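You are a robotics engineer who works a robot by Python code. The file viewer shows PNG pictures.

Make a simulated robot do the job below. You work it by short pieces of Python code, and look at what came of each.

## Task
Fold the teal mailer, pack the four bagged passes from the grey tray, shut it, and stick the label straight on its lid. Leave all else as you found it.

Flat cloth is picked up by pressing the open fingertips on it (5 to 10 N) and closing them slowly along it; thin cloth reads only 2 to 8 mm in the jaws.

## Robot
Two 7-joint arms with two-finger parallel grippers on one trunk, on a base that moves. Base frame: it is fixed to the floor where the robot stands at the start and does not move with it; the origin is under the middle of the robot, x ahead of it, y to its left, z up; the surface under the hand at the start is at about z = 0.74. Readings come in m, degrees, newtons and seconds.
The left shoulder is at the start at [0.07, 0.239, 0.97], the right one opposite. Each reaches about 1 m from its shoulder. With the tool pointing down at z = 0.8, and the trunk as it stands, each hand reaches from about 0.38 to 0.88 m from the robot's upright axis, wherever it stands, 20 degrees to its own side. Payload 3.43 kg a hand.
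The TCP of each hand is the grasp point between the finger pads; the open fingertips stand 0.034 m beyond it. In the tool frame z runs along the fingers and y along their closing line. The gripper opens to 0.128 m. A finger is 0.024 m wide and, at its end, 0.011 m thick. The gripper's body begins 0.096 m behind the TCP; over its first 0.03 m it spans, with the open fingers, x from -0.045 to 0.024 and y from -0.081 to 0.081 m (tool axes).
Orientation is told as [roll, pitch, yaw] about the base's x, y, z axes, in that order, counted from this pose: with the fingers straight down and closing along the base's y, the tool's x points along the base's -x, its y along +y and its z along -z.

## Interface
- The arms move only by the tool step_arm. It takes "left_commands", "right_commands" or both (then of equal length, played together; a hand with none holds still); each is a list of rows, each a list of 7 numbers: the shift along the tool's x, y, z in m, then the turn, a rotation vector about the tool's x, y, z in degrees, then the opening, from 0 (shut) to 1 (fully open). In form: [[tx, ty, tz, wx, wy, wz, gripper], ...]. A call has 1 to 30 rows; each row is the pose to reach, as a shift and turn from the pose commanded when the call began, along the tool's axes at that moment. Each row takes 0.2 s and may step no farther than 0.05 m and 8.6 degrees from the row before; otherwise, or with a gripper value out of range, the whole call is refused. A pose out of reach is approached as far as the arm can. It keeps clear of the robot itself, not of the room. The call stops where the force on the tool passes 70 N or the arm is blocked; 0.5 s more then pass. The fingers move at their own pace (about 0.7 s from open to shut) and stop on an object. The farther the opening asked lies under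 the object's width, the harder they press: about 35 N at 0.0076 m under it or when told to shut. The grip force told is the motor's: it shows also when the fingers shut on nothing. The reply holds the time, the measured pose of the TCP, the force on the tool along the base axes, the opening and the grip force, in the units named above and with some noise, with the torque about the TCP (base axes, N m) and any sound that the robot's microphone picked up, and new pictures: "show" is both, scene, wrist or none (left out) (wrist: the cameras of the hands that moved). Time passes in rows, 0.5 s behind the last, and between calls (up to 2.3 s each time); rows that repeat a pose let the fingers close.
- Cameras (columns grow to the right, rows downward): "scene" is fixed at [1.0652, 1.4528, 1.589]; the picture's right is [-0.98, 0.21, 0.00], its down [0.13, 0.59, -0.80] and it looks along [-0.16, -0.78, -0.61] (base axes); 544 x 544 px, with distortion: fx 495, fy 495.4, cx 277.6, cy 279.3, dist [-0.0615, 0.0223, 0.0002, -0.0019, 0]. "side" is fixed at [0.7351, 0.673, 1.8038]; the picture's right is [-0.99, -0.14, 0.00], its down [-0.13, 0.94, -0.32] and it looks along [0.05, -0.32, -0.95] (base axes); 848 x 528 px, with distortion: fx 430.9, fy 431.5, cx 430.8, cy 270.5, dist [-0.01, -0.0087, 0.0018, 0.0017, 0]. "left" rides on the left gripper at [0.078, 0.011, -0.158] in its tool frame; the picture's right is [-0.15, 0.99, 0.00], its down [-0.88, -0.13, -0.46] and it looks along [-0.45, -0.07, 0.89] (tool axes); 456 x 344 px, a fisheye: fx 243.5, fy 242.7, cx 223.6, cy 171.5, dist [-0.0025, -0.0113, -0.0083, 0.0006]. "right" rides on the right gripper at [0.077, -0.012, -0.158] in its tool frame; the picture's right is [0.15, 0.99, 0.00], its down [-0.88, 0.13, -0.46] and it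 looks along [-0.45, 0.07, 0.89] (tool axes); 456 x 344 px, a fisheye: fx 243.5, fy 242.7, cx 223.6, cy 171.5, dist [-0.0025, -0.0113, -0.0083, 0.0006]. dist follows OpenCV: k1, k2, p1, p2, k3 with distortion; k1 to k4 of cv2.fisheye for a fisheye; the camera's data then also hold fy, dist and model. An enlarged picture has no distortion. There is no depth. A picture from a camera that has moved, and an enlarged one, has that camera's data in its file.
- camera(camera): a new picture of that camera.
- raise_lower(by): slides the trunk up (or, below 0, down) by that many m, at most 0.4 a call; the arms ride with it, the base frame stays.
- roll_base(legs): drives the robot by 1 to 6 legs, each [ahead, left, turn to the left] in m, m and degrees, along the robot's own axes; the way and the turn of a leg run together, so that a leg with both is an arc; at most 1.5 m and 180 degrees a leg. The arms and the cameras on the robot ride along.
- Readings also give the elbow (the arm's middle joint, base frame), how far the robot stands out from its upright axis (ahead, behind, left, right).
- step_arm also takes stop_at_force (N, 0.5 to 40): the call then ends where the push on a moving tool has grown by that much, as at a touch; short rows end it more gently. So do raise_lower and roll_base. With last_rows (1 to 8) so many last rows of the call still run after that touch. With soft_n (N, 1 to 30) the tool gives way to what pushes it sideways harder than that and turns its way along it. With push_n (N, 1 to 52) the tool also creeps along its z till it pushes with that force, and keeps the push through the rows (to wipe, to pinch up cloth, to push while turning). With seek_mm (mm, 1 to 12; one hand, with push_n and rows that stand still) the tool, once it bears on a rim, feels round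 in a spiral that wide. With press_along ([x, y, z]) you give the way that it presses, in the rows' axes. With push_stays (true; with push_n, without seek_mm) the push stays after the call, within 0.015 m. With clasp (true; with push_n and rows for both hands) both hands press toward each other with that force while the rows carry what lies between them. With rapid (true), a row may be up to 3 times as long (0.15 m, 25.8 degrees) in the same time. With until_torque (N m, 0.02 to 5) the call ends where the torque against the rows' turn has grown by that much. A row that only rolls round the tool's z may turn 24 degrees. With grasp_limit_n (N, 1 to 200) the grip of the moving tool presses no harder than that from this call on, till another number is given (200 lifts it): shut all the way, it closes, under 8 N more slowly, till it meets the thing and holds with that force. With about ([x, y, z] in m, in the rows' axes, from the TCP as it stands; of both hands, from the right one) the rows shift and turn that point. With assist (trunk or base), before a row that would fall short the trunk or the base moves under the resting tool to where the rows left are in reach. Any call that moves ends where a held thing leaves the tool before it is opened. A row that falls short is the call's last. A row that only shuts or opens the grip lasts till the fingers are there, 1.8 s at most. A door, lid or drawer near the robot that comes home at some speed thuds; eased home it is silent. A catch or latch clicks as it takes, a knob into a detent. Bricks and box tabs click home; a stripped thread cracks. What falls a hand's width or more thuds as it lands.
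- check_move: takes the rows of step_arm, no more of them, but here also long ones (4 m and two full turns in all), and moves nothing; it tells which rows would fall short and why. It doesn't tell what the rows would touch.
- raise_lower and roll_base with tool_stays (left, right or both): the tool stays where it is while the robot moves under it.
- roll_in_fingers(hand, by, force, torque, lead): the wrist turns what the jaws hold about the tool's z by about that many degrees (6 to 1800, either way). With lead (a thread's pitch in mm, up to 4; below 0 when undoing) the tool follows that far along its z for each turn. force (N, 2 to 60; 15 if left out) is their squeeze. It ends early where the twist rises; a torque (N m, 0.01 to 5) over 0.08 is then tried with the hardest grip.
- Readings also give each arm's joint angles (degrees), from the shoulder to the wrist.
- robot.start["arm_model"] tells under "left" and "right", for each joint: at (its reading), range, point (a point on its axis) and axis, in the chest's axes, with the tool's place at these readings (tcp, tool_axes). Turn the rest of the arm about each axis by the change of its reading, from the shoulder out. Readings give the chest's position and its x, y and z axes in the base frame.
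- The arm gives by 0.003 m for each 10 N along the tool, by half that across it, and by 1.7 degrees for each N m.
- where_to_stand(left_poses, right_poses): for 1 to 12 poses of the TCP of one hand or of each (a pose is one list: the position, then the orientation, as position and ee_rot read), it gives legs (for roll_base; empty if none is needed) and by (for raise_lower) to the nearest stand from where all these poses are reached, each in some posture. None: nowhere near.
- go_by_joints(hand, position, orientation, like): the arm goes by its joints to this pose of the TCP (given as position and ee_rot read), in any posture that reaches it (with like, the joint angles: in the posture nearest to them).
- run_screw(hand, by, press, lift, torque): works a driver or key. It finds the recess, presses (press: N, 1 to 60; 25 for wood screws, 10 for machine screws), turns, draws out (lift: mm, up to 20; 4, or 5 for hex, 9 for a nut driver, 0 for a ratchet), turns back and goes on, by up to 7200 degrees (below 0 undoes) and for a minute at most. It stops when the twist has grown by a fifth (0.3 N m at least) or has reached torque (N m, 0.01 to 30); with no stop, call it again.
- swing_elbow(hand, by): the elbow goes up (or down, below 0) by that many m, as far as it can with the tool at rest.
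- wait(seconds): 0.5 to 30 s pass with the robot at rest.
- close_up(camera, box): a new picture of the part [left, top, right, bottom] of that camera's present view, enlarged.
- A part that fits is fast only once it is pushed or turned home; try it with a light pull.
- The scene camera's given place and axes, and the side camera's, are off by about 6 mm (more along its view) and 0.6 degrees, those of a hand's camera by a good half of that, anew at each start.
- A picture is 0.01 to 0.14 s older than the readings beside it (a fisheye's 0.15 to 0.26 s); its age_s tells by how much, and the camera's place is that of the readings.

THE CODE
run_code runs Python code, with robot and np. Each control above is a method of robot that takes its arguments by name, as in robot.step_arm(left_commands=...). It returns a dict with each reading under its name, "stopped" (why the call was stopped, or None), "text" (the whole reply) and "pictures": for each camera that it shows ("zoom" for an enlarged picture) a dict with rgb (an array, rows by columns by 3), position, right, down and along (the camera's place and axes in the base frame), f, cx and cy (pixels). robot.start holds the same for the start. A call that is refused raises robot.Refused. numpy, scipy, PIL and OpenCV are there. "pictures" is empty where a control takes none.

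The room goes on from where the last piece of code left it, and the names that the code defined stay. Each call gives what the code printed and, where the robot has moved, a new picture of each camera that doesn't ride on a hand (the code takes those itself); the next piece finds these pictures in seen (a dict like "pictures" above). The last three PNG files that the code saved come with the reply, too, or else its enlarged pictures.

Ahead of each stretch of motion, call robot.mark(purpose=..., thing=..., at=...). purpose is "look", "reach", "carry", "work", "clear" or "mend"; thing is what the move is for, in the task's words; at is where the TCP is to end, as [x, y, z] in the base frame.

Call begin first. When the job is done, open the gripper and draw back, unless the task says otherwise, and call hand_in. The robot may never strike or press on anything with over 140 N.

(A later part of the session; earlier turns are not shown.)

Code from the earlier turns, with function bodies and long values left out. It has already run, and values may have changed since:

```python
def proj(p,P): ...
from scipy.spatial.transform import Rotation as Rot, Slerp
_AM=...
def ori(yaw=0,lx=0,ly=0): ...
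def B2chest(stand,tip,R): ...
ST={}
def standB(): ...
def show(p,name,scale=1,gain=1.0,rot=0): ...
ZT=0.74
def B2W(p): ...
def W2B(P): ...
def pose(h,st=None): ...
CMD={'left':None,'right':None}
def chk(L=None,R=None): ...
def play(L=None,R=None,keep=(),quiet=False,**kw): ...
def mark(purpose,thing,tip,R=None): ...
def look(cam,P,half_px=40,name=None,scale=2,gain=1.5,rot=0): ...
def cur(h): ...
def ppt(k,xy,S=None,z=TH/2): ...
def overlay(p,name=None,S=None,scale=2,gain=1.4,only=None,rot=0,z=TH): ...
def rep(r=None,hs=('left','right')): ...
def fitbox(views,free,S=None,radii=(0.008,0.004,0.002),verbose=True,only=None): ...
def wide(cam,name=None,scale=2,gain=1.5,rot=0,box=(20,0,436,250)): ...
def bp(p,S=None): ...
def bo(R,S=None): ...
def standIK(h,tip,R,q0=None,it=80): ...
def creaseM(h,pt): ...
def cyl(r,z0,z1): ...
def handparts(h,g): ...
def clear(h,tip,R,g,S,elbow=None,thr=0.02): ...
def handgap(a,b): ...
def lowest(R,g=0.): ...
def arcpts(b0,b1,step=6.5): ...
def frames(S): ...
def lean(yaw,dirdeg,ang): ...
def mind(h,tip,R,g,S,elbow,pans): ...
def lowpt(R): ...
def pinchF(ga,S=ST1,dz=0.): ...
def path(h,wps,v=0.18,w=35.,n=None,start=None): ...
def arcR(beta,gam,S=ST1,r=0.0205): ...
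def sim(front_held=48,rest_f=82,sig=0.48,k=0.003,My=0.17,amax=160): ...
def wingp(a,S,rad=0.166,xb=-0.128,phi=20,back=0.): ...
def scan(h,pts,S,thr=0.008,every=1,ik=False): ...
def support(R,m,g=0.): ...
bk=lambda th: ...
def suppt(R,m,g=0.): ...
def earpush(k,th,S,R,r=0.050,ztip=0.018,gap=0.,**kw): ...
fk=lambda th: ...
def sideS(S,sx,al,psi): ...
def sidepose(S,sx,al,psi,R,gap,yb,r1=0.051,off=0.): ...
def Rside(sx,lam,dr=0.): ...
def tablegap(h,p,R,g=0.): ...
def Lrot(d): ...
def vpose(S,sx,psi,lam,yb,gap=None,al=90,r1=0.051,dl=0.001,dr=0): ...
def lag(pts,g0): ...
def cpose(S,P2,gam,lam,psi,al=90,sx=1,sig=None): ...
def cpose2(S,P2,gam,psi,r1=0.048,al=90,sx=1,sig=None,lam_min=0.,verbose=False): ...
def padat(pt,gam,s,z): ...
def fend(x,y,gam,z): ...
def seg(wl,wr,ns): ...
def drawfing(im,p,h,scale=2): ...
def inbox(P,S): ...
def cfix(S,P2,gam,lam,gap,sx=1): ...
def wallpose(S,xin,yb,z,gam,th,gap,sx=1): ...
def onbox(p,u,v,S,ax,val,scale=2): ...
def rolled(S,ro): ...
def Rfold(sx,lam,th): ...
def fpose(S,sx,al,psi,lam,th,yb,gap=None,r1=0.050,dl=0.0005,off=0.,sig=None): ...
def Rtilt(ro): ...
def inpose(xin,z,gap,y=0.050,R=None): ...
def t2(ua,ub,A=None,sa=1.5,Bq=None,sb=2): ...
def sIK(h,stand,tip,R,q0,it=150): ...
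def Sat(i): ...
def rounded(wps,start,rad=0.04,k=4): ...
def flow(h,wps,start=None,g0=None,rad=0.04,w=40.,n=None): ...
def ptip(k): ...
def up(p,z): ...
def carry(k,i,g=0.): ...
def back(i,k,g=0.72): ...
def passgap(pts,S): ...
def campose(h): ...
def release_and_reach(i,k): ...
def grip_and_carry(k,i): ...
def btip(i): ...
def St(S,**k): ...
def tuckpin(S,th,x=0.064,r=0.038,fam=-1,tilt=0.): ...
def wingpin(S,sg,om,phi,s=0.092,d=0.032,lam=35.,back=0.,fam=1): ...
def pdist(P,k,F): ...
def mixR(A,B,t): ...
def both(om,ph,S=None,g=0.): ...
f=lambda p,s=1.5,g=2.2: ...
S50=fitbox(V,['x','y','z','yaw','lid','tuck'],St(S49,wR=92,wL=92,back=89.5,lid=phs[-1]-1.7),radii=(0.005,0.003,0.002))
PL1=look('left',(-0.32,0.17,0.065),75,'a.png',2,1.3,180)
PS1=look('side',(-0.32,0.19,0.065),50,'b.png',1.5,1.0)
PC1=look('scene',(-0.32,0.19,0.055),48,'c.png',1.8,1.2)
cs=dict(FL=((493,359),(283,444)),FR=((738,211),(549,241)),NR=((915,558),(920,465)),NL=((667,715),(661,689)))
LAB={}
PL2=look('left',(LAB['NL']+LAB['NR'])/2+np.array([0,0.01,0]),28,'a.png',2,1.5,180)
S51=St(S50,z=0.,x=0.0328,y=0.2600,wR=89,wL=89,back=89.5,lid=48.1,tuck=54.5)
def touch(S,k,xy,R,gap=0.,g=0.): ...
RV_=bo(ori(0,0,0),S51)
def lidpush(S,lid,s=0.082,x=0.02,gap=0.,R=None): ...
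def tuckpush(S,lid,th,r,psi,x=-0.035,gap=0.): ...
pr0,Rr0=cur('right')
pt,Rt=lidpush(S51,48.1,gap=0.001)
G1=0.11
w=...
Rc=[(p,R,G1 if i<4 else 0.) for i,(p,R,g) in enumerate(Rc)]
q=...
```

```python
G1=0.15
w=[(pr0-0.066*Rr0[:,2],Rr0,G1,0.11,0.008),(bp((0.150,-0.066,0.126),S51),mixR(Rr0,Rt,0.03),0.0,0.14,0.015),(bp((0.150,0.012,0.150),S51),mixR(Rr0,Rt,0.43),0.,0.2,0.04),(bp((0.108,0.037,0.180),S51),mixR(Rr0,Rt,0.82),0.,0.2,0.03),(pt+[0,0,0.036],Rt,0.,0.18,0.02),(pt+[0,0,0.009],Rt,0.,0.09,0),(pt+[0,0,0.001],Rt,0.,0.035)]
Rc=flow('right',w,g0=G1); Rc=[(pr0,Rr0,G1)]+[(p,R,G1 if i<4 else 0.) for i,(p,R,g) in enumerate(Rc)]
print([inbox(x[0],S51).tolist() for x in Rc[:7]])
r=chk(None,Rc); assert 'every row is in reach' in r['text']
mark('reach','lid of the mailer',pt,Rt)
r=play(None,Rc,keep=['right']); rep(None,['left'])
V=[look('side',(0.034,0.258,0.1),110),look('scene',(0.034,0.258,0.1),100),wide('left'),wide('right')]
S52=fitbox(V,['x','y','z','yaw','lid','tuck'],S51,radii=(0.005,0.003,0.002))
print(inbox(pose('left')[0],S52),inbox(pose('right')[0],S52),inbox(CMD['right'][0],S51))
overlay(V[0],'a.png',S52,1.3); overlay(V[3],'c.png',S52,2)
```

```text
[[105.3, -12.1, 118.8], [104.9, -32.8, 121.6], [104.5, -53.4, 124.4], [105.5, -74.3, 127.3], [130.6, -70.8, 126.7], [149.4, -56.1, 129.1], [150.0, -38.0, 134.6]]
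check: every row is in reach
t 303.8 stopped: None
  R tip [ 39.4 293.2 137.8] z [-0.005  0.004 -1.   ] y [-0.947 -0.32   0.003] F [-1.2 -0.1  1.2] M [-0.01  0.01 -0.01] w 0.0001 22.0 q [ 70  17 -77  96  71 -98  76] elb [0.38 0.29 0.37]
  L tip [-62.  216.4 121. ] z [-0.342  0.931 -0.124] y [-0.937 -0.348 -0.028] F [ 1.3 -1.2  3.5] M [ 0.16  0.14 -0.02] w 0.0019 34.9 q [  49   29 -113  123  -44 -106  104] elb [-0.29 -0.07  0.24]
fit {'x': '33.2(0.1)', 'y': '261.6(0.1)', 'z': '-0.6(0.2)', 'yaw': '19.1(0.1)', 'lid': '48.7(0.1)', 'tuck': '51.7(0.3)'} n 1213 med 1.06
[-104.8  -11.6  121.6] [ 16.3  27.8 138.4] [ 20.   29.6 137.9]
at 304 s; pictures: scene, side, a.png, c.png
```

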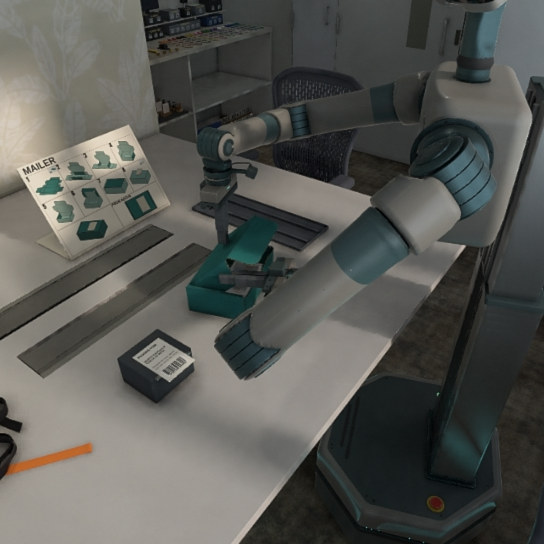

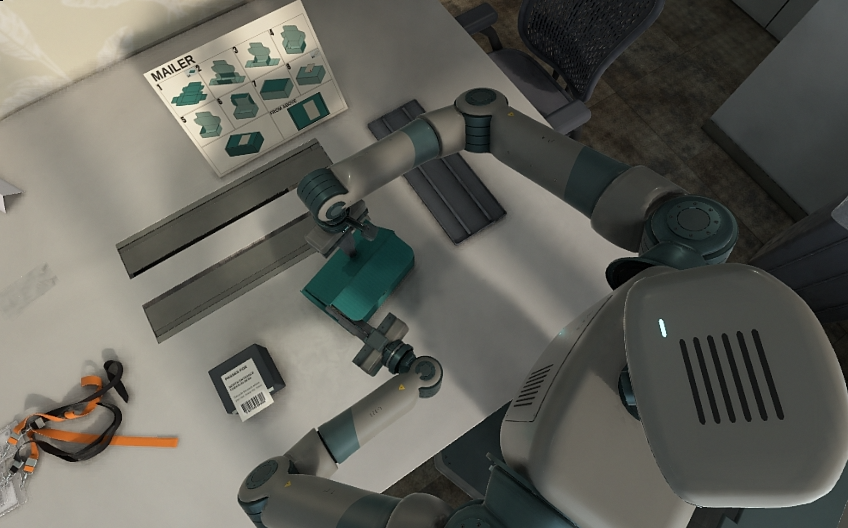

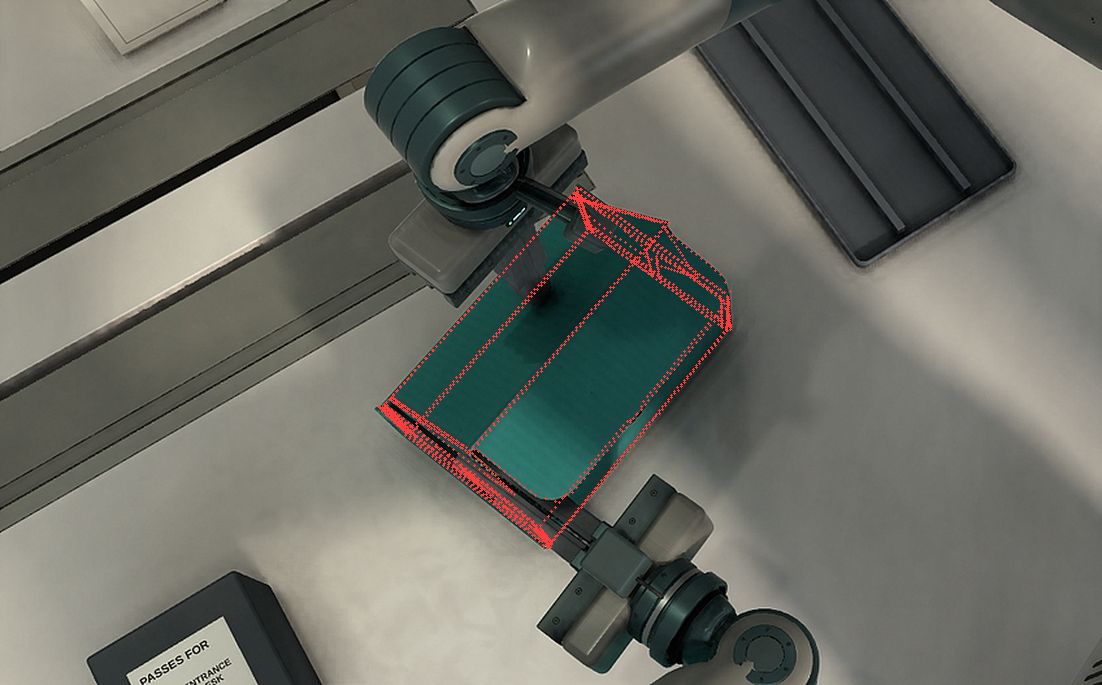

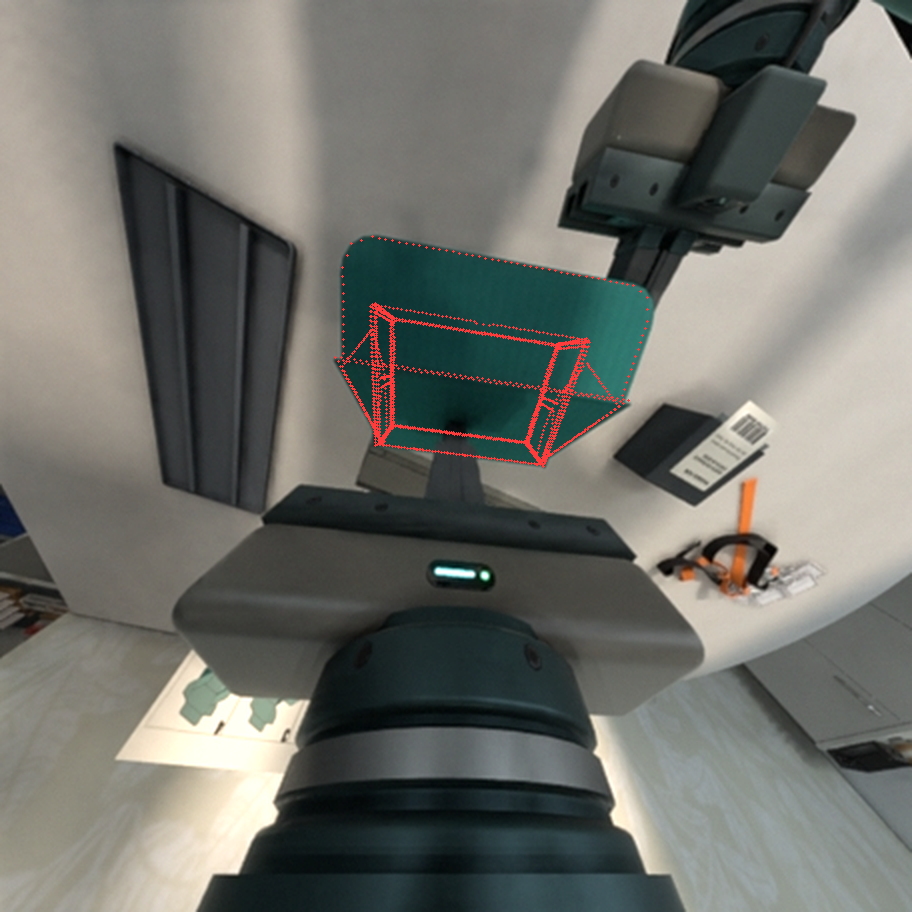

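```python
S53=St(S52,z=0.,x=0.0332,y=0.2610,lid=48.3,tuck=52.)
pl0,Rl0=cur('left'); print(inbox(pl0,S53))
XT=-0.045
def Lpush(S,lid,th,r,psi,gap=0.): return tuckpush(S,lid,th,r,psi,x=XT,gap=gap)
pa_,Ra_=Lpush(S53,48.3,52,0.052,82,gap=0.004); print(inbox(pa_,S53))
R88=Lpush(S53,48.3,52,0.052,87)[1]
w=[(pl0-0.116*Rl0[:,2]-[0,0,0.004],mixR(Rl0,R88,0.4),G1,0.13,0.012),(bp((-0.075,-0.124,0.196),S53),R88,0.,0.17,0.02),(pa_+[0,0,0.010],Ra_,0.,0.13,0.008),(pa_,Ra_,0.,0.05)]
Lc=flow('left',w,g0=G1); Lc=[(pl0,Rl0,G1)]+[(p,R,G1 if i<4 else 0.) for i,(p,R,g) in enumerate(Lc)]
q=None
for i,x in enumerate(Lc):
    q,e,er,el=standIK('left',x[0],x[1],q,20); print(i,inbox(x[0],S53),clear('left',*x,S53,None,0.016),q.astype(int),el)
# joint push: (lid, tuck, r, psi)
KEY=np.array([(48.3,52,.052,82),(51,66,.052,82),(54,82,.052,81),(56.5,97,.050,80),(59,106,.047,79),(63,106,.044,79),(67,104,.036,80),(71,101,.028,82)])
def joint(S,KEY,per):
    out=[]
    for a,b,n in zip(KEY[:-1],KEY[1:],per):
        for t in np.arange(1,n+1)/n: out.append(a*(1-t)+b*t)
    return out
J=joint(S53,KEY,[3,3,3,2,2,2,2])
for j in J:
    a=(*Lpush(S53,*j),0.); b=(*lidpush(S53,j[0]),0.); Sj=St(S53,lid=j[0],tuck=j[1])
    print(j.round(3),inbox(a[0],S53),inbox(b[0],S53),'tucktip',inbox(ppt('tuck',(0,0.375),Sj,0.0003),S53)[1:],clear('left',*a,Sj,None,0.014),handgap(a,b))
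r=chk(Lc+[(*Lpush(S53,*j),0.) for j in J[::2]],[(*cur('right'),0.)]*len(Lc)+[(*lidpush(S53,j[0]),0.) for j in J[::2]])
print(inbox(ppt('front',(0.05,-0.1536),S53,0.0027),S53))
```

```text
[-106.2  -12.6  118.8]
[-45.  -84.2 188.2]
0 [-106.2  -12.6  118.8] ['finger-wL 6'] [  43   31 -105  123  -47 -100  100] [-0.3  -0.11  0.22]
1 [-105.8  -36.   121.2] ['finger-wL 6'] [ 36  32 -99 125 -52 -98  94] [-0.29 -0.14  0.2 ]
2 [-105.4  -59.4  123.5] ['finger-wL 7'] [ 29  33 -95 127 -57 -95  90] [-0.28 -0.18  0.17]
3 [-105.   -82.8  125.9] [] [ 22  33 -91 129 -62 -93  87] [-0.27 -0.22  0.16]
4 [-104.6 -106.2  128.3] [] [ 16  33 -88 130 -66 -91  84] [-0.25 -0.25  0.14]
5 [-100.6 -126.6  138.4] [] [ 11  32 -85 132 -70 -89  80] [-0.24 -0.28  0.13]
6 [ -88.2 -125.6  166.5] [] [  9  30 -81 135 -71 -87  74] [-0.22 -0.28  0.12]
7 [ -74.4 -120.5  191.1] [] [  7  26 -78 137 -70 -85  68] [-0.2  -0.28  0.11]
8 [ -59.6 -103.5  197.2] ['finger-tuck 16'] [  7  23 -73 137 -66 -84  63] [-0.17 -0.27  0.1 ]
9 [-46.5 -86.2 197.1] ['finger-tuck 13'] [  7  19 -70 136 -62 -83  59] [-0.15 -0.26  0.1 ]
10 [-45.  -84.2 188.2] ['finger-tuck 4'] [  5  19 -68 135 -62 -80  59] [-0.15 -0.27  0.09]
[49.2   56.667  0.052 82.   ] [-45.  -84.  177.6] [ 19.9  27.9 135. ] tucktip [-104.5  160.5] ['finger-tuck 0'] 104
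[50.1   61.333  0.052 82.   ] [-45.  -84.1 171. ] [ 19.9  27.  134.1] tucktip [-104.   152.1] ['finger-tuck 0'] 103
[51.    66.     0.052 82.   ] [-45.  -83.7 164.5] [ 19.9  26.2 133.1] tucktip [-102.8  143.9] ['finger-tuck 0'] 102
[52.    71.333  0.052 81.667] [-45.  -82.5 157.4] [ 19.9  25.3 132. ] tucktip [-100.7  135. ] ['finger-tuck 0'] 100
[53.    76.667  0.052 81.333] [-45.  -80.8 150.7] [ 19.9  24.4 130.9] tucktip [-97.7 126.5] ['finger-tuck 0'] 97
[54.    82.     0.052 81.   ] [-45.  -78.5 144.2] [ 19.9  23.5 129.8] tucktip [-94.1 118.5] ['finger-tuck 0'] 95
[54.833 87.     0.051 80.667] [-45.  -75.5 139.3] [ 19.9  22.8 128.8] tucktip [-90.  111.8] ['finger-tuck 0'] 92
[55.667 92.     0.051 80.333] [-45.  -72.2 134.8] [ 19.9  22.1 127.8] tucktip [-85.4 105.7] ['finger-tuck 0'] 88
[56.5  97.    0.05 80.  ] [-45.  -68.8 130.5] [ 19.9  21.4 126.9] tucktip [-80.4 100.2] ['finger-tuck 0'] 86
[ 57.75  101.5     0.048  79.5  ] [-45.  -66.  125.5] [ 19.9  20.4 125.4] tucktip [-75.7  94.4] ['finger-tuck 0'] 83
[ 59.    106.      0.047  79.   ] [-45.  -63.6 118.2] [ 19.9  19.4 123.9] tucktip [-70.6  89.3] ['finger-tuck 0'] 81
[ 61.    106.      0.046  79.   ] [-45.  -64.6 112.5] [ 20.   17.9 121.5] tucktip [-70.9  84.1] ['finger-tuck 0'] 81
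[ 63.    106.      0.044  79.   ] [-45.  -65.4 106.6] [ 20.   16.4 119. ] tucktip [-70.9  79. ] ['finger-tuck 0'] 80
[ 65.   105.     0.04  79.5 ] [-45.  -66.3 105. ] [ 20.   15.1 116.4] tucktip [-72.   74.1] ['finger-tuck 0'] 80
[ 67.    104.      0.036  80.   ] [-45.  -67.3 103.5] [ 20.   13.8 113.9] tucktip [-72.9  69.1] ['finger-front 13', 'finger-tuck 0'] 80
[ 69.    102.5     0.032  81.   ] [-45.  -68.1 103.2] [ 20.   12.6 111.3] tucktip [-74.3  64.2] ['finger-front 13', 'finger-tuck 0'] 79
[ 71.    101.      0.028  82.   ] [-45.  -69.1 102.9] [ 20.   11.4 108.6] tucktip [-75.5  59.2] ['finger-front 12', 'finger-lid 14', 'finger-tuck 0'] 79
check: every row is in reach
[ 50.  -79.8  79. ]
at 304 s; pictures: scene, side
```

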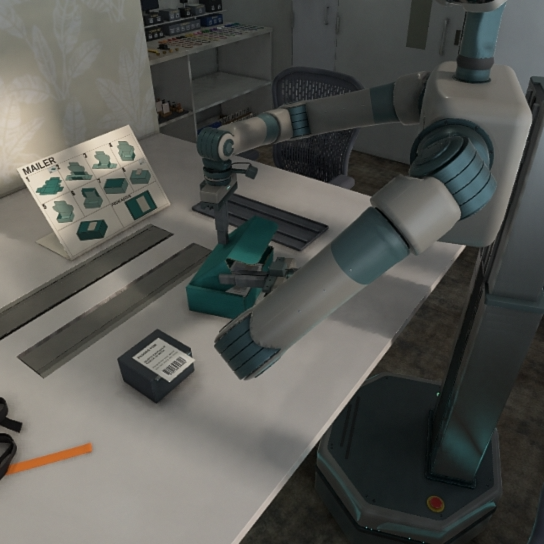

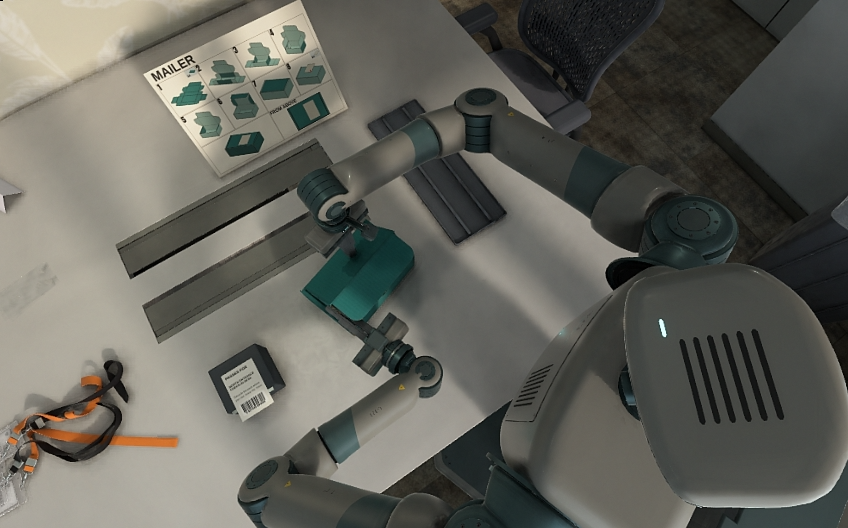

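```python
XT=0.0
pa_,Ra_=Lpush(S53,48.3,52,0.052,80,gap=0.004)
w=[(pl0-0.118*Rl0[:,2]-[0,0,0.004],mixR(Rl0,R88,0.4),G1,0.13,0.012),(bp((-0.050,-0.126,0.196),S53),Lpush(S53,48.3,52,0.052,85)[1],0.,0.17,0.02),(pa_+[0,0,0.011],Ra_,0.,0.13,0.008),(pa_,Ra_,0.,0.05)]
Lc=flow('left',w,g0=G1); Lc=[(pl0,Rl0,G1)]+[(p,R,G1 if i<4 else 0.) for i,(p,R,g) in enumerate(Lc)]
print([(inbox(x[0],S53).tolist(),clear('left',*x,S53,None,0.013)) for x in Lc[4:]])
r=chk(Lc+[(*Lpush(S53,*j),0.) for j in J[::2]]); assert 'every row is in reach' in r['text']
mark('reach','tuck flap of the mailer',pa_,Ra_)
r=play(Lc,None,keep=['left']); rep(None,['right'])
V=[look('side',(0.034,0.258,0.1),110),look('scene',(0.034,0.258,0.1),100),wide('left'),wide('right')]
S54=fitbox(V,['x','y','z','yaw','lid','tuck'],S53,radii=(0.005,0.003,0.002))
print(inbox(pose('left')[0],S54),inbox(CMD['left'][0],S53),inbox(pose('right')[0],S54),inbox(CMD['right'][0],S53))
overlay(V[0],'a.png',S54,1.3); overlay(V[1],'b.png',S54,1.5); overlay(V[2],'c.png',S54,2,)
```

```text
[([-104.5, -109.0, 128.6], []), ([-97.3, -128.9, 139.0], []), ([-77.1, -127.7, 163.3], []), ([-56.8, -125.8, 186.8], []), ([-36.4, -114.4, 196.7], []), ([-18.0, -99.0, 198.0], []), ([-1.4, -84.9, 197.5], []), ([0.0, -83.7, 188.2], ['finger-tuck 4'])]
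check: every row is in reach
t 306.9 stopped: None
  L tip [ 60.3 182.4 188.5] z [-0.327  0.929 -0.172] y [-0.943 -0.332 -0.004] F [-0.6 -0.4 -0.1] M [-0.01 -0.01 -0.02] w 0.0 24.0 q [ 18  14 -81 131 -60 -96  62] elb [-0.14 -0.18  0.1 ]
  R tip [ 41.8 293.5 138. ] z [-0.005  0.004 -1.   ] y [-0.947 -0.32   0.003] F [ 1.4 -0.6  4.5] M [-0.01 -0.01  0.02] w 0.0001 22.3 q [ 70  18 -77  96  71 -99  76] elb [0.38 0.29 0.37]
fit {'x': '34.1(0.1)', 'y': '261.8(0.1)', 'z': '-1.3(0.1)', 'yaw': '18.7(0.1)', 'lid': '48.4(0.1)', 'tuck': '50.5(0.4)'} n 1533 med 1.15
[ -0.7 -83.6 189.8] [  0.  -83.7 188.2] [ 17.4  27.6 139.3] [ 19.4  28.7 137.9]
at 307 s; pictures: scene, side, a.png, b.png, c.png
```

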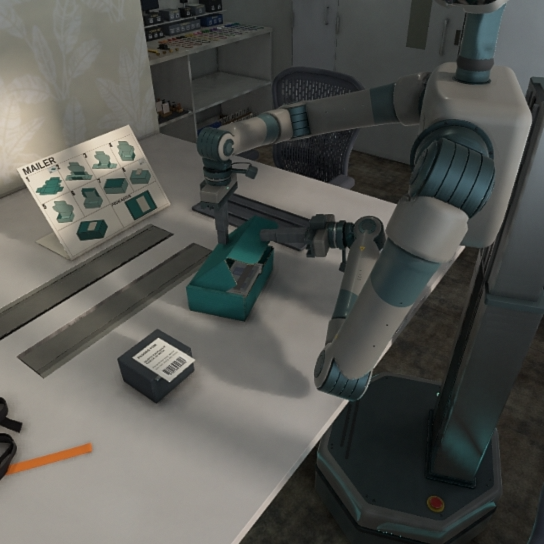

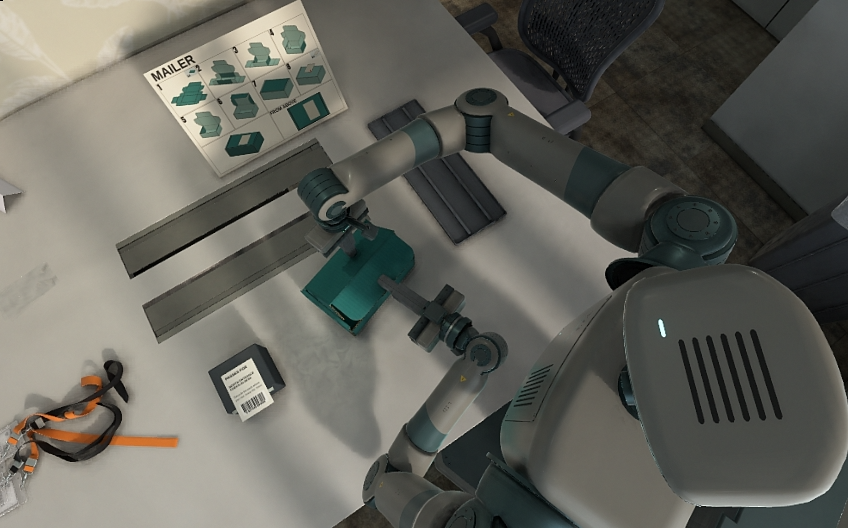

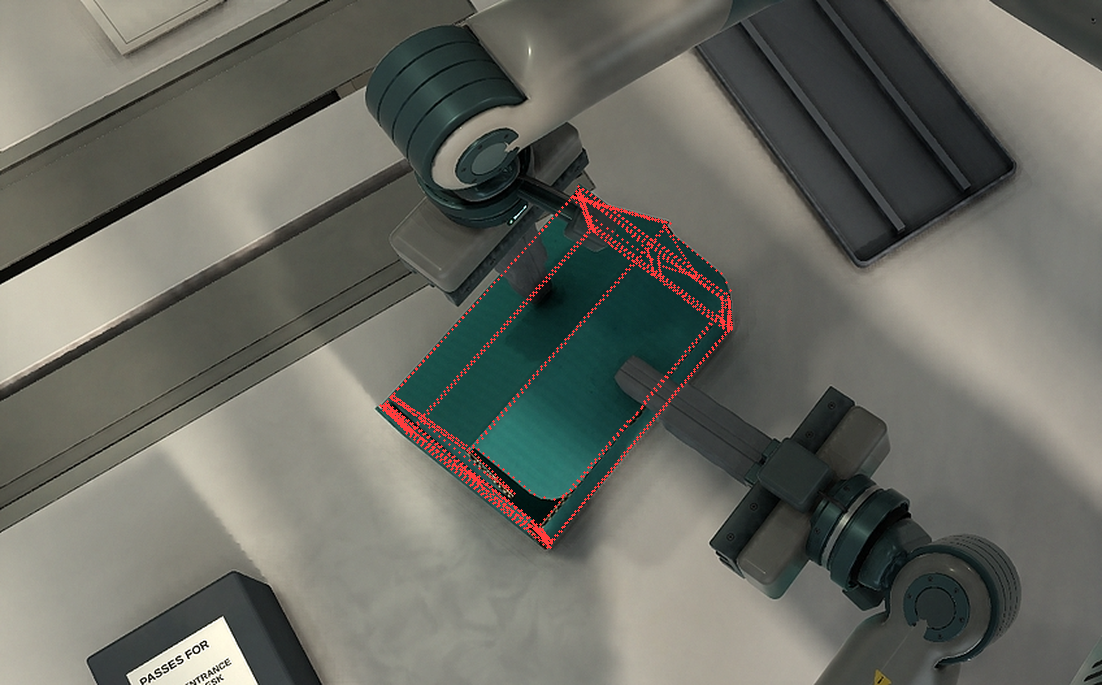

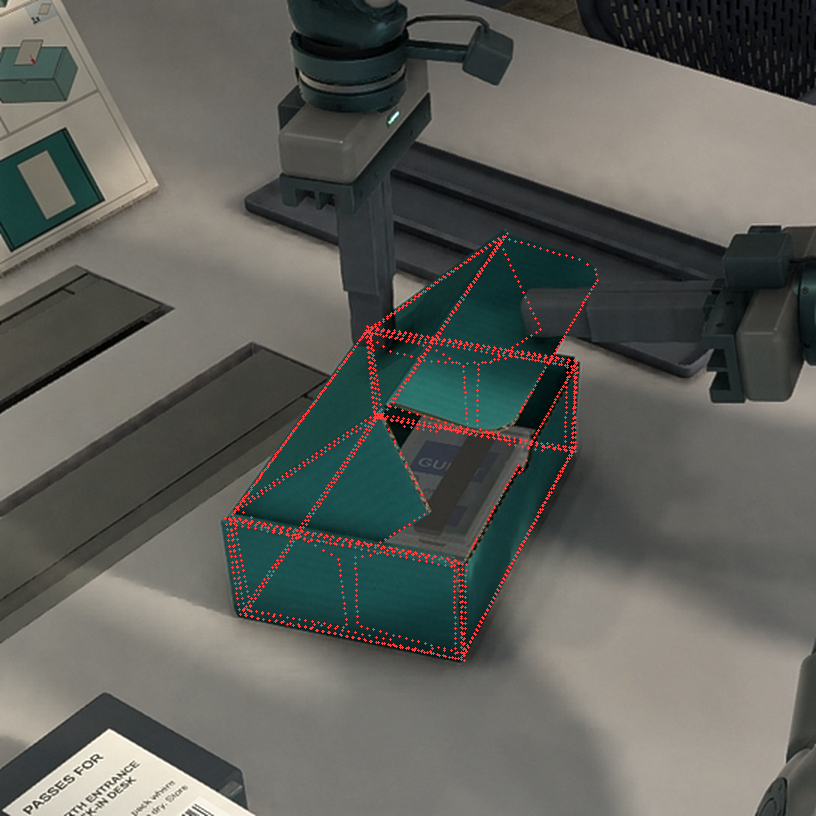

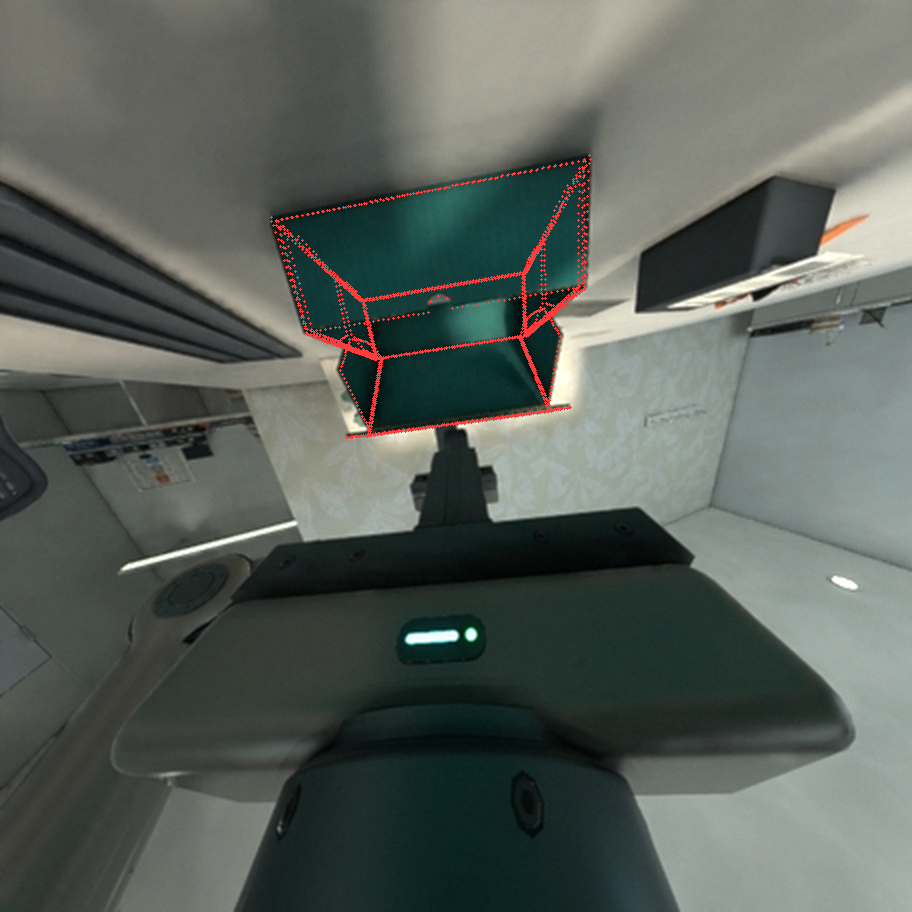

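```python
def track(h,pts,q0,k0=0.,sub=2,it=3):
    sx,sy,hd=standB(); q=np.array(q0,float); out=[]; rg=_AM[h]['rg'];mid=rg.mean(1);hw=(rg[:,1]-rg[:,0])/2
    for p_,R_,g in pts:
        p,R,Rc=B2chest((sx,sy,hd,ST['chest position'][2]),p_,R_)
        for n in range(8):
            t,Rq,P,A=fk(h,q); e=np.r_[p-t,0.3*Rot.from_matrix(R@Rq.T).as_rotvec()]
            Jm=np.vstack([np.cross(A,t-P).T,0.3*A.T]); Ji=Jm.T@np.linalg.inv(Jm@Jm.T+1e-5*np.eye(6))
            u=(q-mid)/hw; dq=Ji@e+(np.eye(7)-Ji@Jm)@(-(u**5)*k0*(n<4))
            q=np.clip(q+np.degrees(dq),rg[:,0],rg[:,1])
        P=fk(h,q)[2]; out.append((q.round().astype(int),(Rc@P[3]+[sx,sy,ST['chest position'][2]-ZT]).round(3)))
    return out
for k0 in(0,0.01,0.03): print(k0,track('left',Lc,[49,29,-113,123,-44,-106,104],k0)[-1])
print(ST['left_joint angles'],W2B(ST['left_elbow']))
S55=St(S54,z=0.,x=0.0337,y=0.2614,yaw=18.9,lid=48.4,tuck=51)
LJ=[(*Lpush(S55,*j),0.) for j in J]
for k0 in(0,0.01,0.03):
    o=track('left',LJ,ST['left_joint angles'],k0); print(k0,o[5],o[10],o[-1])
# self-motion at the present pose
q=np.array(ST['left_joint angles'],float); pl,Rl=cur('left')
for i in range(12):
    t,Rq,P,A=fk('left',q); Jm=np.vstack([np.cross(A,t-P).T,0.3*A.T]); nv=np.linalg.svd(Jm)[2][-1]; nv*=np.sign(nv[0])
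    q=q+nv*8; o=track('left',[(pl,Rl,0)],q)[0]; q=o[0].astype(float); print(o,track('left',LJ,q,0.01)[-1])
```

```text
0 (array([  36,   15,  -99,  131,  -51, -113,   76]), array([-0.183, -0.074,  0.163]))
0.01 (array([  34,   15,  -97,  131,  -52, -111,   74]), array([-0.18 , -0.086,  0.155]))
0.03 (array([  26,   15,  -89,  131,  -56, -104,   68]), array([-0.166, -0.133,  0.127]))
[17.7, 13.7, -81.3, 131.4, -59.9, -96.1, 62.2] [-0.1426 -0.177   0.1026]
0 (array([ 17,  17, -82, 125, -61, -91,  71]), array([-0.157, -0.193,  0.106])) (array([ 17,  17, -81, 121, -58, -89,  74]), array([-0.161, -0.191,  0.108])) (array([ 16,  18, -83, 118, -62, -87,  78]), array([-0.162, -0.2  ,  0.106]))
0.01 (array([ 15,  17, -81, 125, -61, -89,  70]), array([-0.152, -0.202,  0.103])) (array([ 15,  17, -78, 121, -58, -87,  72]), array([-0.153, -0.204,  0.103])) (array([ 13,  17, -79, 118, -64, -84,  77]), array([-0.151, -0.219,  0.099]))
0.03 (array([ 13,  16, -78, 125, -62, -87,  69]), array([-0.144, -0.216,  0.098])) (array([ 11,  16, -74, 121, -60, -83,  70]), array([-0.139, -0.225,  0.095])) (array([  8,  16, -73, 118, -66, -78,  74]), array([-0.133, -0.246,  0.091]))
(array([  22,   15,  -85,  131,  -57, -100,   66]), array([-0.157, -0.155,  0.116])) (array([ 16,  18, -83, 118, -62, -87,  78]), array([-0.161, -0.201,  0.106]))
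(array([  27,   15,  -89,  131,  -56, -104,   68]), array([-0.167, -0.13 ,  0.129])) (array([ 19,  18, -86, 118, -61, -90,  80]), array([-0.17 , -0.183,  0.113]))
(array([  31,   15,  -93,  131,  -54, -108,   71]), array([-0.175, -0.107,  0.142])) (array([ 22,  18, -90, 118, -60, -93,  82]), array([-0.177, -0.167,  0.12 ]))
(array([  35,   15,  -97,  131,  -52, -112,   74]), array([-0.181, -0.084,  0.156])) (array([ 25,  18, -93, 118, -58, -96,  84]), array([-0.182, -0.15 ,  0.127]))
(array([  38,   14, -101,  131,  -50, -115,   77]), array([-0.184, -0.064,  0.17 ])) (array([ 27,  18, -96, 118, -57, -99,  85]), array([-0.186, -0.136,  0.134]))
(array([  39,   14, -102,  131,  -49, -115,   78]), array([-0.184, -0.06 ,  0.173])) (array([ 28,  18, -96, 118, -57, -99,  85]), array([-0.187, -0.132,  0.136]))
(array([  39,   14, -102,  131,  -49, -115,   78]), array([-0.185, -0.059,  0.174])) (array([ 28,  18, -96, 118, -57, -99,  85]), array([-0.187, -0.132,  0.136]))
(array([  39,   14, -102,  131,  -49, -115,   78]), array([-0.185, -0.059,  0.174])) (array([ 28,  18, -96, 118, -57, -99,  85]), array([-0.187, -0.132,  0.136]))
(array([  39,   14, -102,  131,  -49, -115,   78]), array([-0.185, -0.059,  0.174])) (array([ 28,  18, -96, 118, -57, -99,  85]), array([-0.187, -0.132,  0.136]))
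(array([  39,   14, -102,  131,  -49, -115,   78]), array([-0.185, -0.059,  0.174])) (array([ 28,  18, -96, 118, -57, -99,  85]), array([-0.187, -0.132,  0.136]))
(array([  39,   14, -102,  131,  -49, -115,   78]), array([-0.185, -0.059,  0.174])) (array([ 28,  18, -96, 118, -57, -99,  85]), array([-0.187, -0.132,  0.136]))
(array([  39,   14, -102,  131,  -49, -115,   78]), array([-0.185, -0.059,  0.174])) (array([ 28,  18, -96, 118, -57, -99,  85]), array([-0.187, -0.132,  0.136]))
at 307 s; pictures: none, as the robot has not moved
```

```python
KEY=np.array([(48.4,51,.052,80),(51,66,.052,80),(54,82,.052,80),(56.5,97,.050,80),(59,106,.047,79),(63,106,.044,79),(67,104,.036,80),(71,101,.028,82)])
J=joint(S55,KEY,[3,3,3,2,2,2,2])
Lr=[(*Lpush(S55,*j),0.) for j in J[:11]]; Rr_=[(*lidpush(S55,j[0],gap=0.0005),0.) for j in J[:11]]
print(inbox(Rr_[0][0],S55),inbox(cur('right')[0],S55))
mark('work','tuck flap and lid of the mailer',*Lr[-1][:2])
r=play(Lr,Rr_,keep=['left','right'])
V=[look('side',(0.034,0.258,0.1),90),look('scene',(0.034,0.258,0.1),80),wide('left'),wide('right')]
S56=fitbox(V,['x','y','z','yaw','lid','tuck','front'],St(S55,lid=59,tuck=104),radii=(0.006,0.003,0.002))
print(inbox(pose('left')[0],S56),inbox(CMD['left'][0],S55),inbox(pose('right')[0],S56),inbox(CMD['right'][0],S55))
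print('tuck tip',inbox(ppt('tuck',(0,0.375),S56,0.0003),S56),'front top',inbox(ppt('front',(0.05,-0.1536),S56,0.0027),S56))
show(V[0],'a.png',1.3,1.5); show(V[1],'b.png',1.7,1.5); overlay(V[3],'c.png',S56,2,)
```

```text
[ 20.   28.1 135.3] [ 18.7  28.6 137.9]
t 309.7 stopped: None
  L tip [ 54.7 199.8 119.4] z [-0.316  0.93  -0.187] y [-0.947 -0.322 -0.003] F [ 2.4 -2.8  1.3] M [0. 0. 0.] w 0.0 24.0 q [ 16  17 -81 122 -59 -89  73] elb [-0.16 -0.2   0.1 ]
  R tip [ 45.2 287.6 123.6] z [-0.005  0.004 -1.   ] y [-0.947 -0.32   0.003] F [0.1 1.2 0.9] M [0.03 0.03 0.  ] w 0.0001 21.8 q [ 69  18 -77  98  70 -98  77] elb [0.38 0.28 0.36]
fit {'x': '34.1(0.1)', 'y': '263.0(0.1)', 'z': '-2.4(0.1)', 'yaw': '18.4(0.1)', 'lid': '58.8(0.1)', 'tuck': '101.4(0.2)', 'front': '86.9(0.1)'} n 1467 med 1.0
[ -0.4 -66.5 121.8] [ -0.  -63.6 118.2] [ 18.3  19.8 126. ] [ 20.   19.6 124.3]
tuck tip [ -0.  -76.   91.6] front top [ 50. -79.  79.]
at 310 s; pictures: scene, side, a.png, b.png, c.png
```

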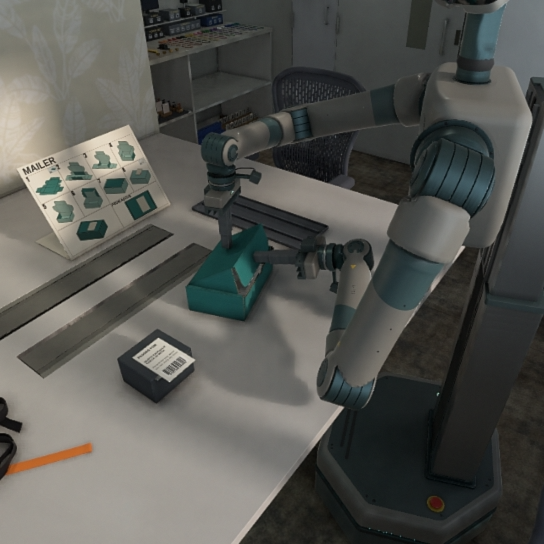

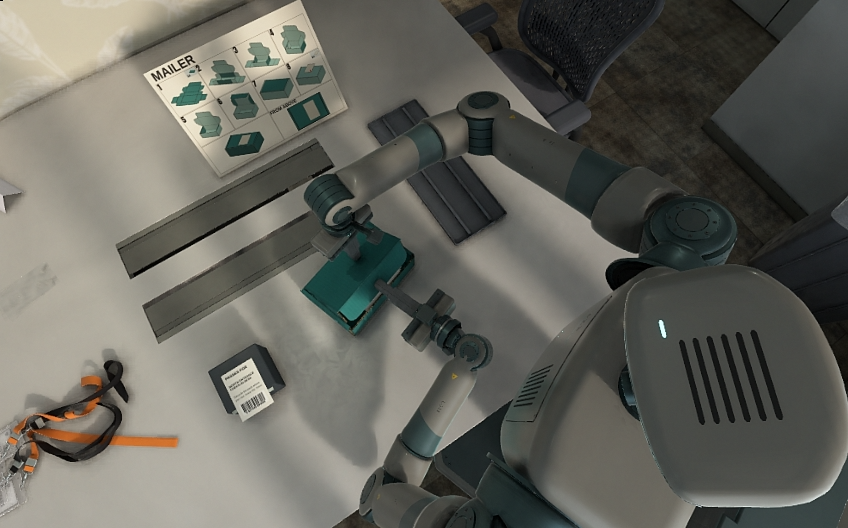

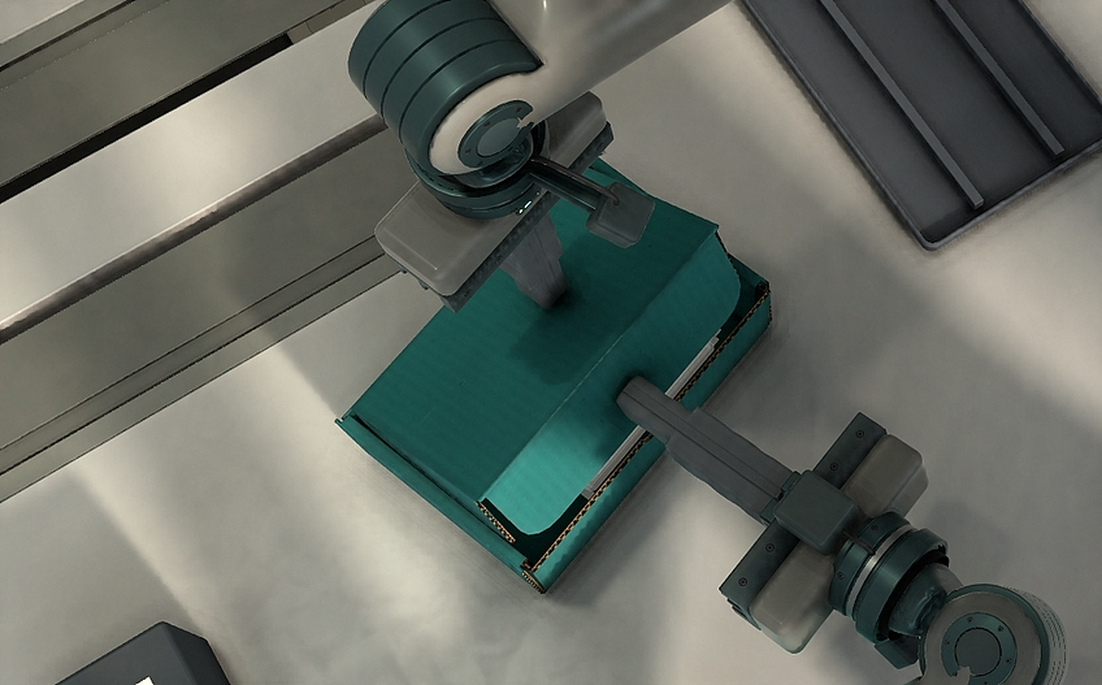

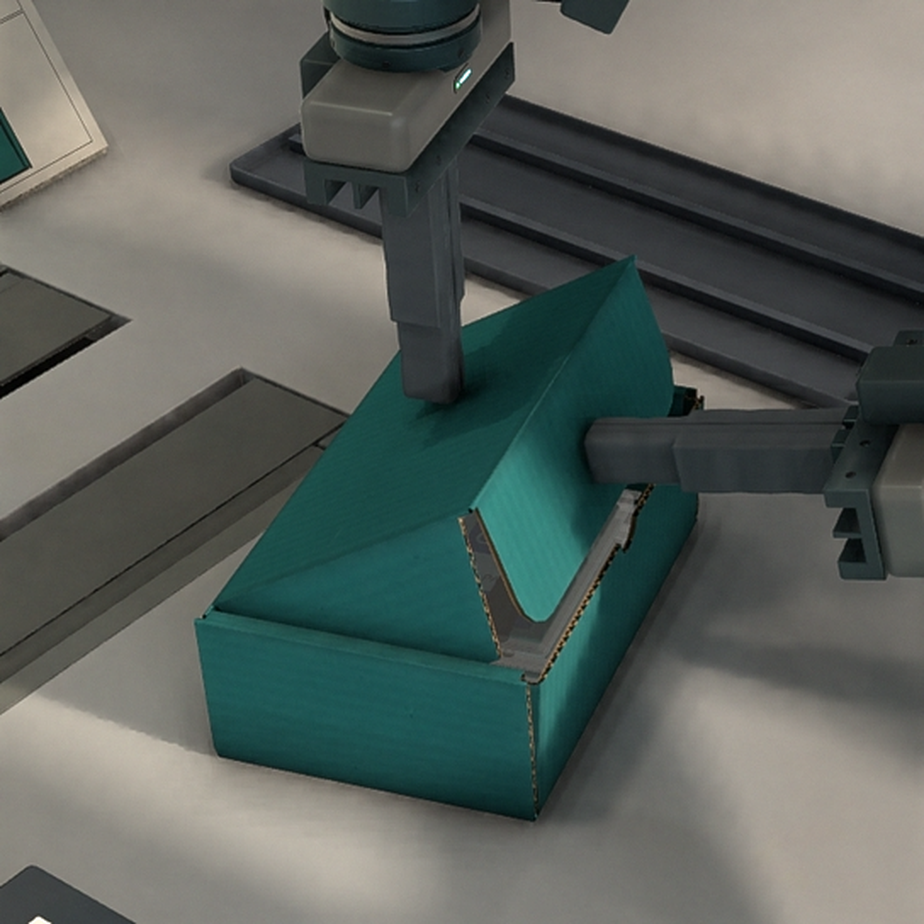

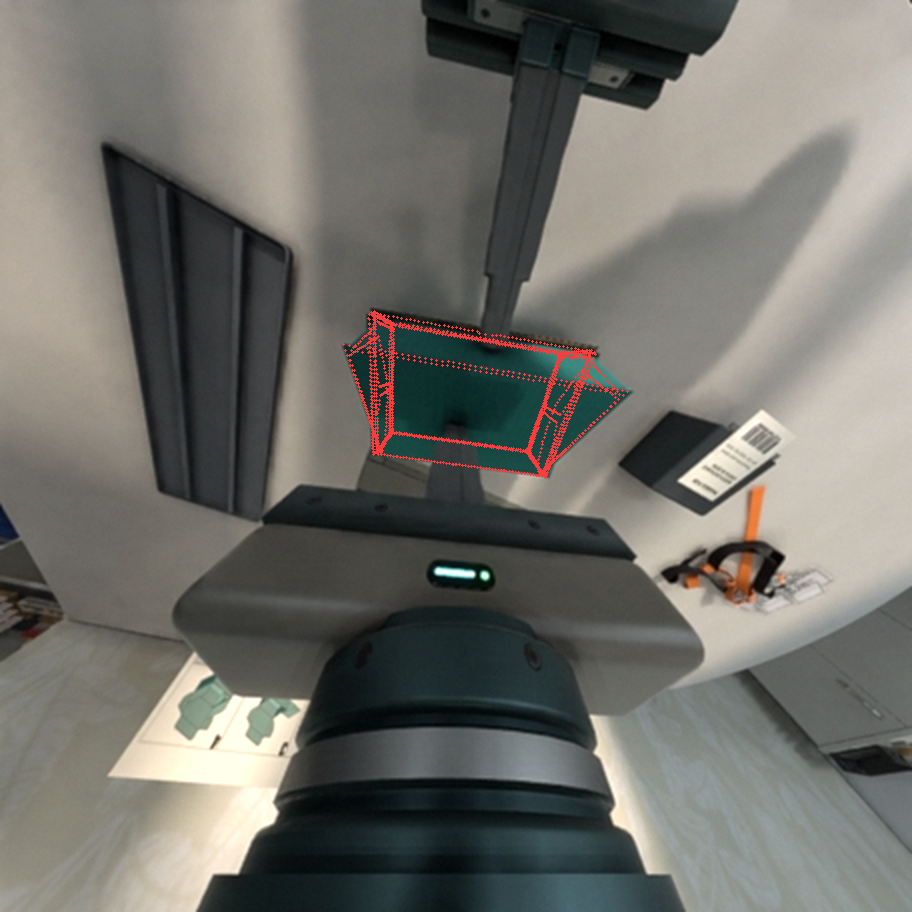

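```python
p=look('right',bp((0,-0.078,0.085),S56),90,'a.png',3,2.0)
print(inbox(W2B(p['position']),S56))
```

```text
[ 28.1 -61.5 326.7]
at 310 s; pictures: a.png
```

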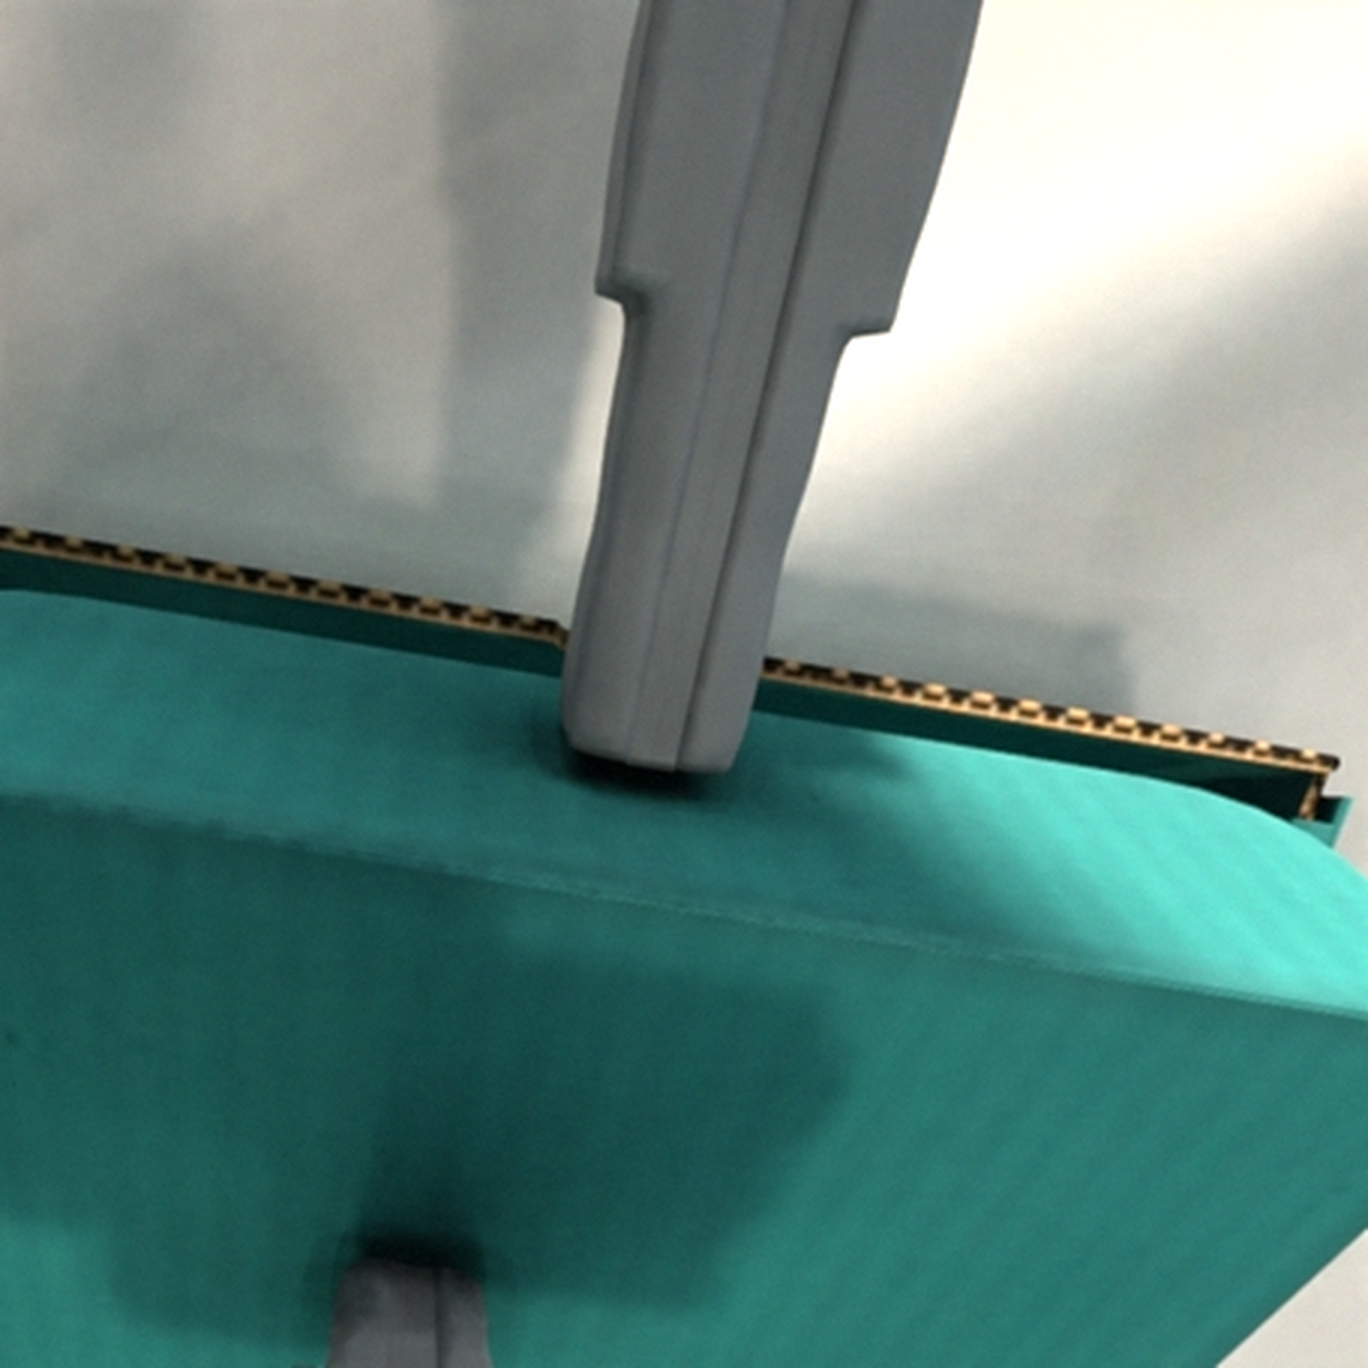

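```python
J2=joint(S55,KEY[4:],[2,2,2])
Lr=[(*Lpush(S55,*j,gap=-0.0012),0.) for j in J2]; Rr_=[(*lidpush(S55,j[0],gap=0.0),0.) for j in J2]
r=play(Lr,Rr_,keep=['left','right'])
V=[look('side',(0.034,0.258,0.1),90),look('scene',(0.034,0.258,0.1),80),wide('left'),wide('right')]
S57=fitbox(V,['x','y','z','yaw','lid','tuck'],St(S56,lid=71,tuck=99,z=-0.001),radii=(0.006,0.003,0.002))
print(inbox(pose('left')[0],S57),inbox(CMD['left'][0],S55),inbox(pose('right')[0],S57),inbox(CMD['right'][0],S55))
show(V[0],'a.png',1.3,1.5); show(V[1],'b.png',1.7,1.5)
```

```text
t 311.3 stopped: None
  L tip [ 55.7 196.8 102.5] z [-0.322  0.936 -0.143] y [-0.946 -0.326 -0.002] F [ 0.1 -0.2 -1.2] M [ 0.01  0.01 -0.02] w 0.0 23.0 q [ 16  17 -82 118 -63 -87  78] elb [-0.16 -0.2   0.1 ]
  R tip [ 47.4 279.8 109.2] z [-0.005  0.004 -1.   ] y [-0.947 -0.32   0.003] F [-1.3  0.9  5.7] M [-0.02 -0.02  0.02] w 0.0001 22.5 q [ 67  18 -78  98  69 -97  78] elb [0.39 0.28 0.35]
fit {'x': '33.3(0.1)', 'y': '263.2(0.1)', 'z': '-1.0(0.1)', 'yaw': '17.9(0.1)', 'lid': '69.9(0.1)', 'tuck': '98.4(0.3)'} n 1352 med 0.99
[  0.8 -70.1 103.4] [  0.  -67.9 102.7] [ 18.6  11.4 110.2] [ 20.   11.4 108.6]
at 311 s; pictures: scene, side, a.png, b.png
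```

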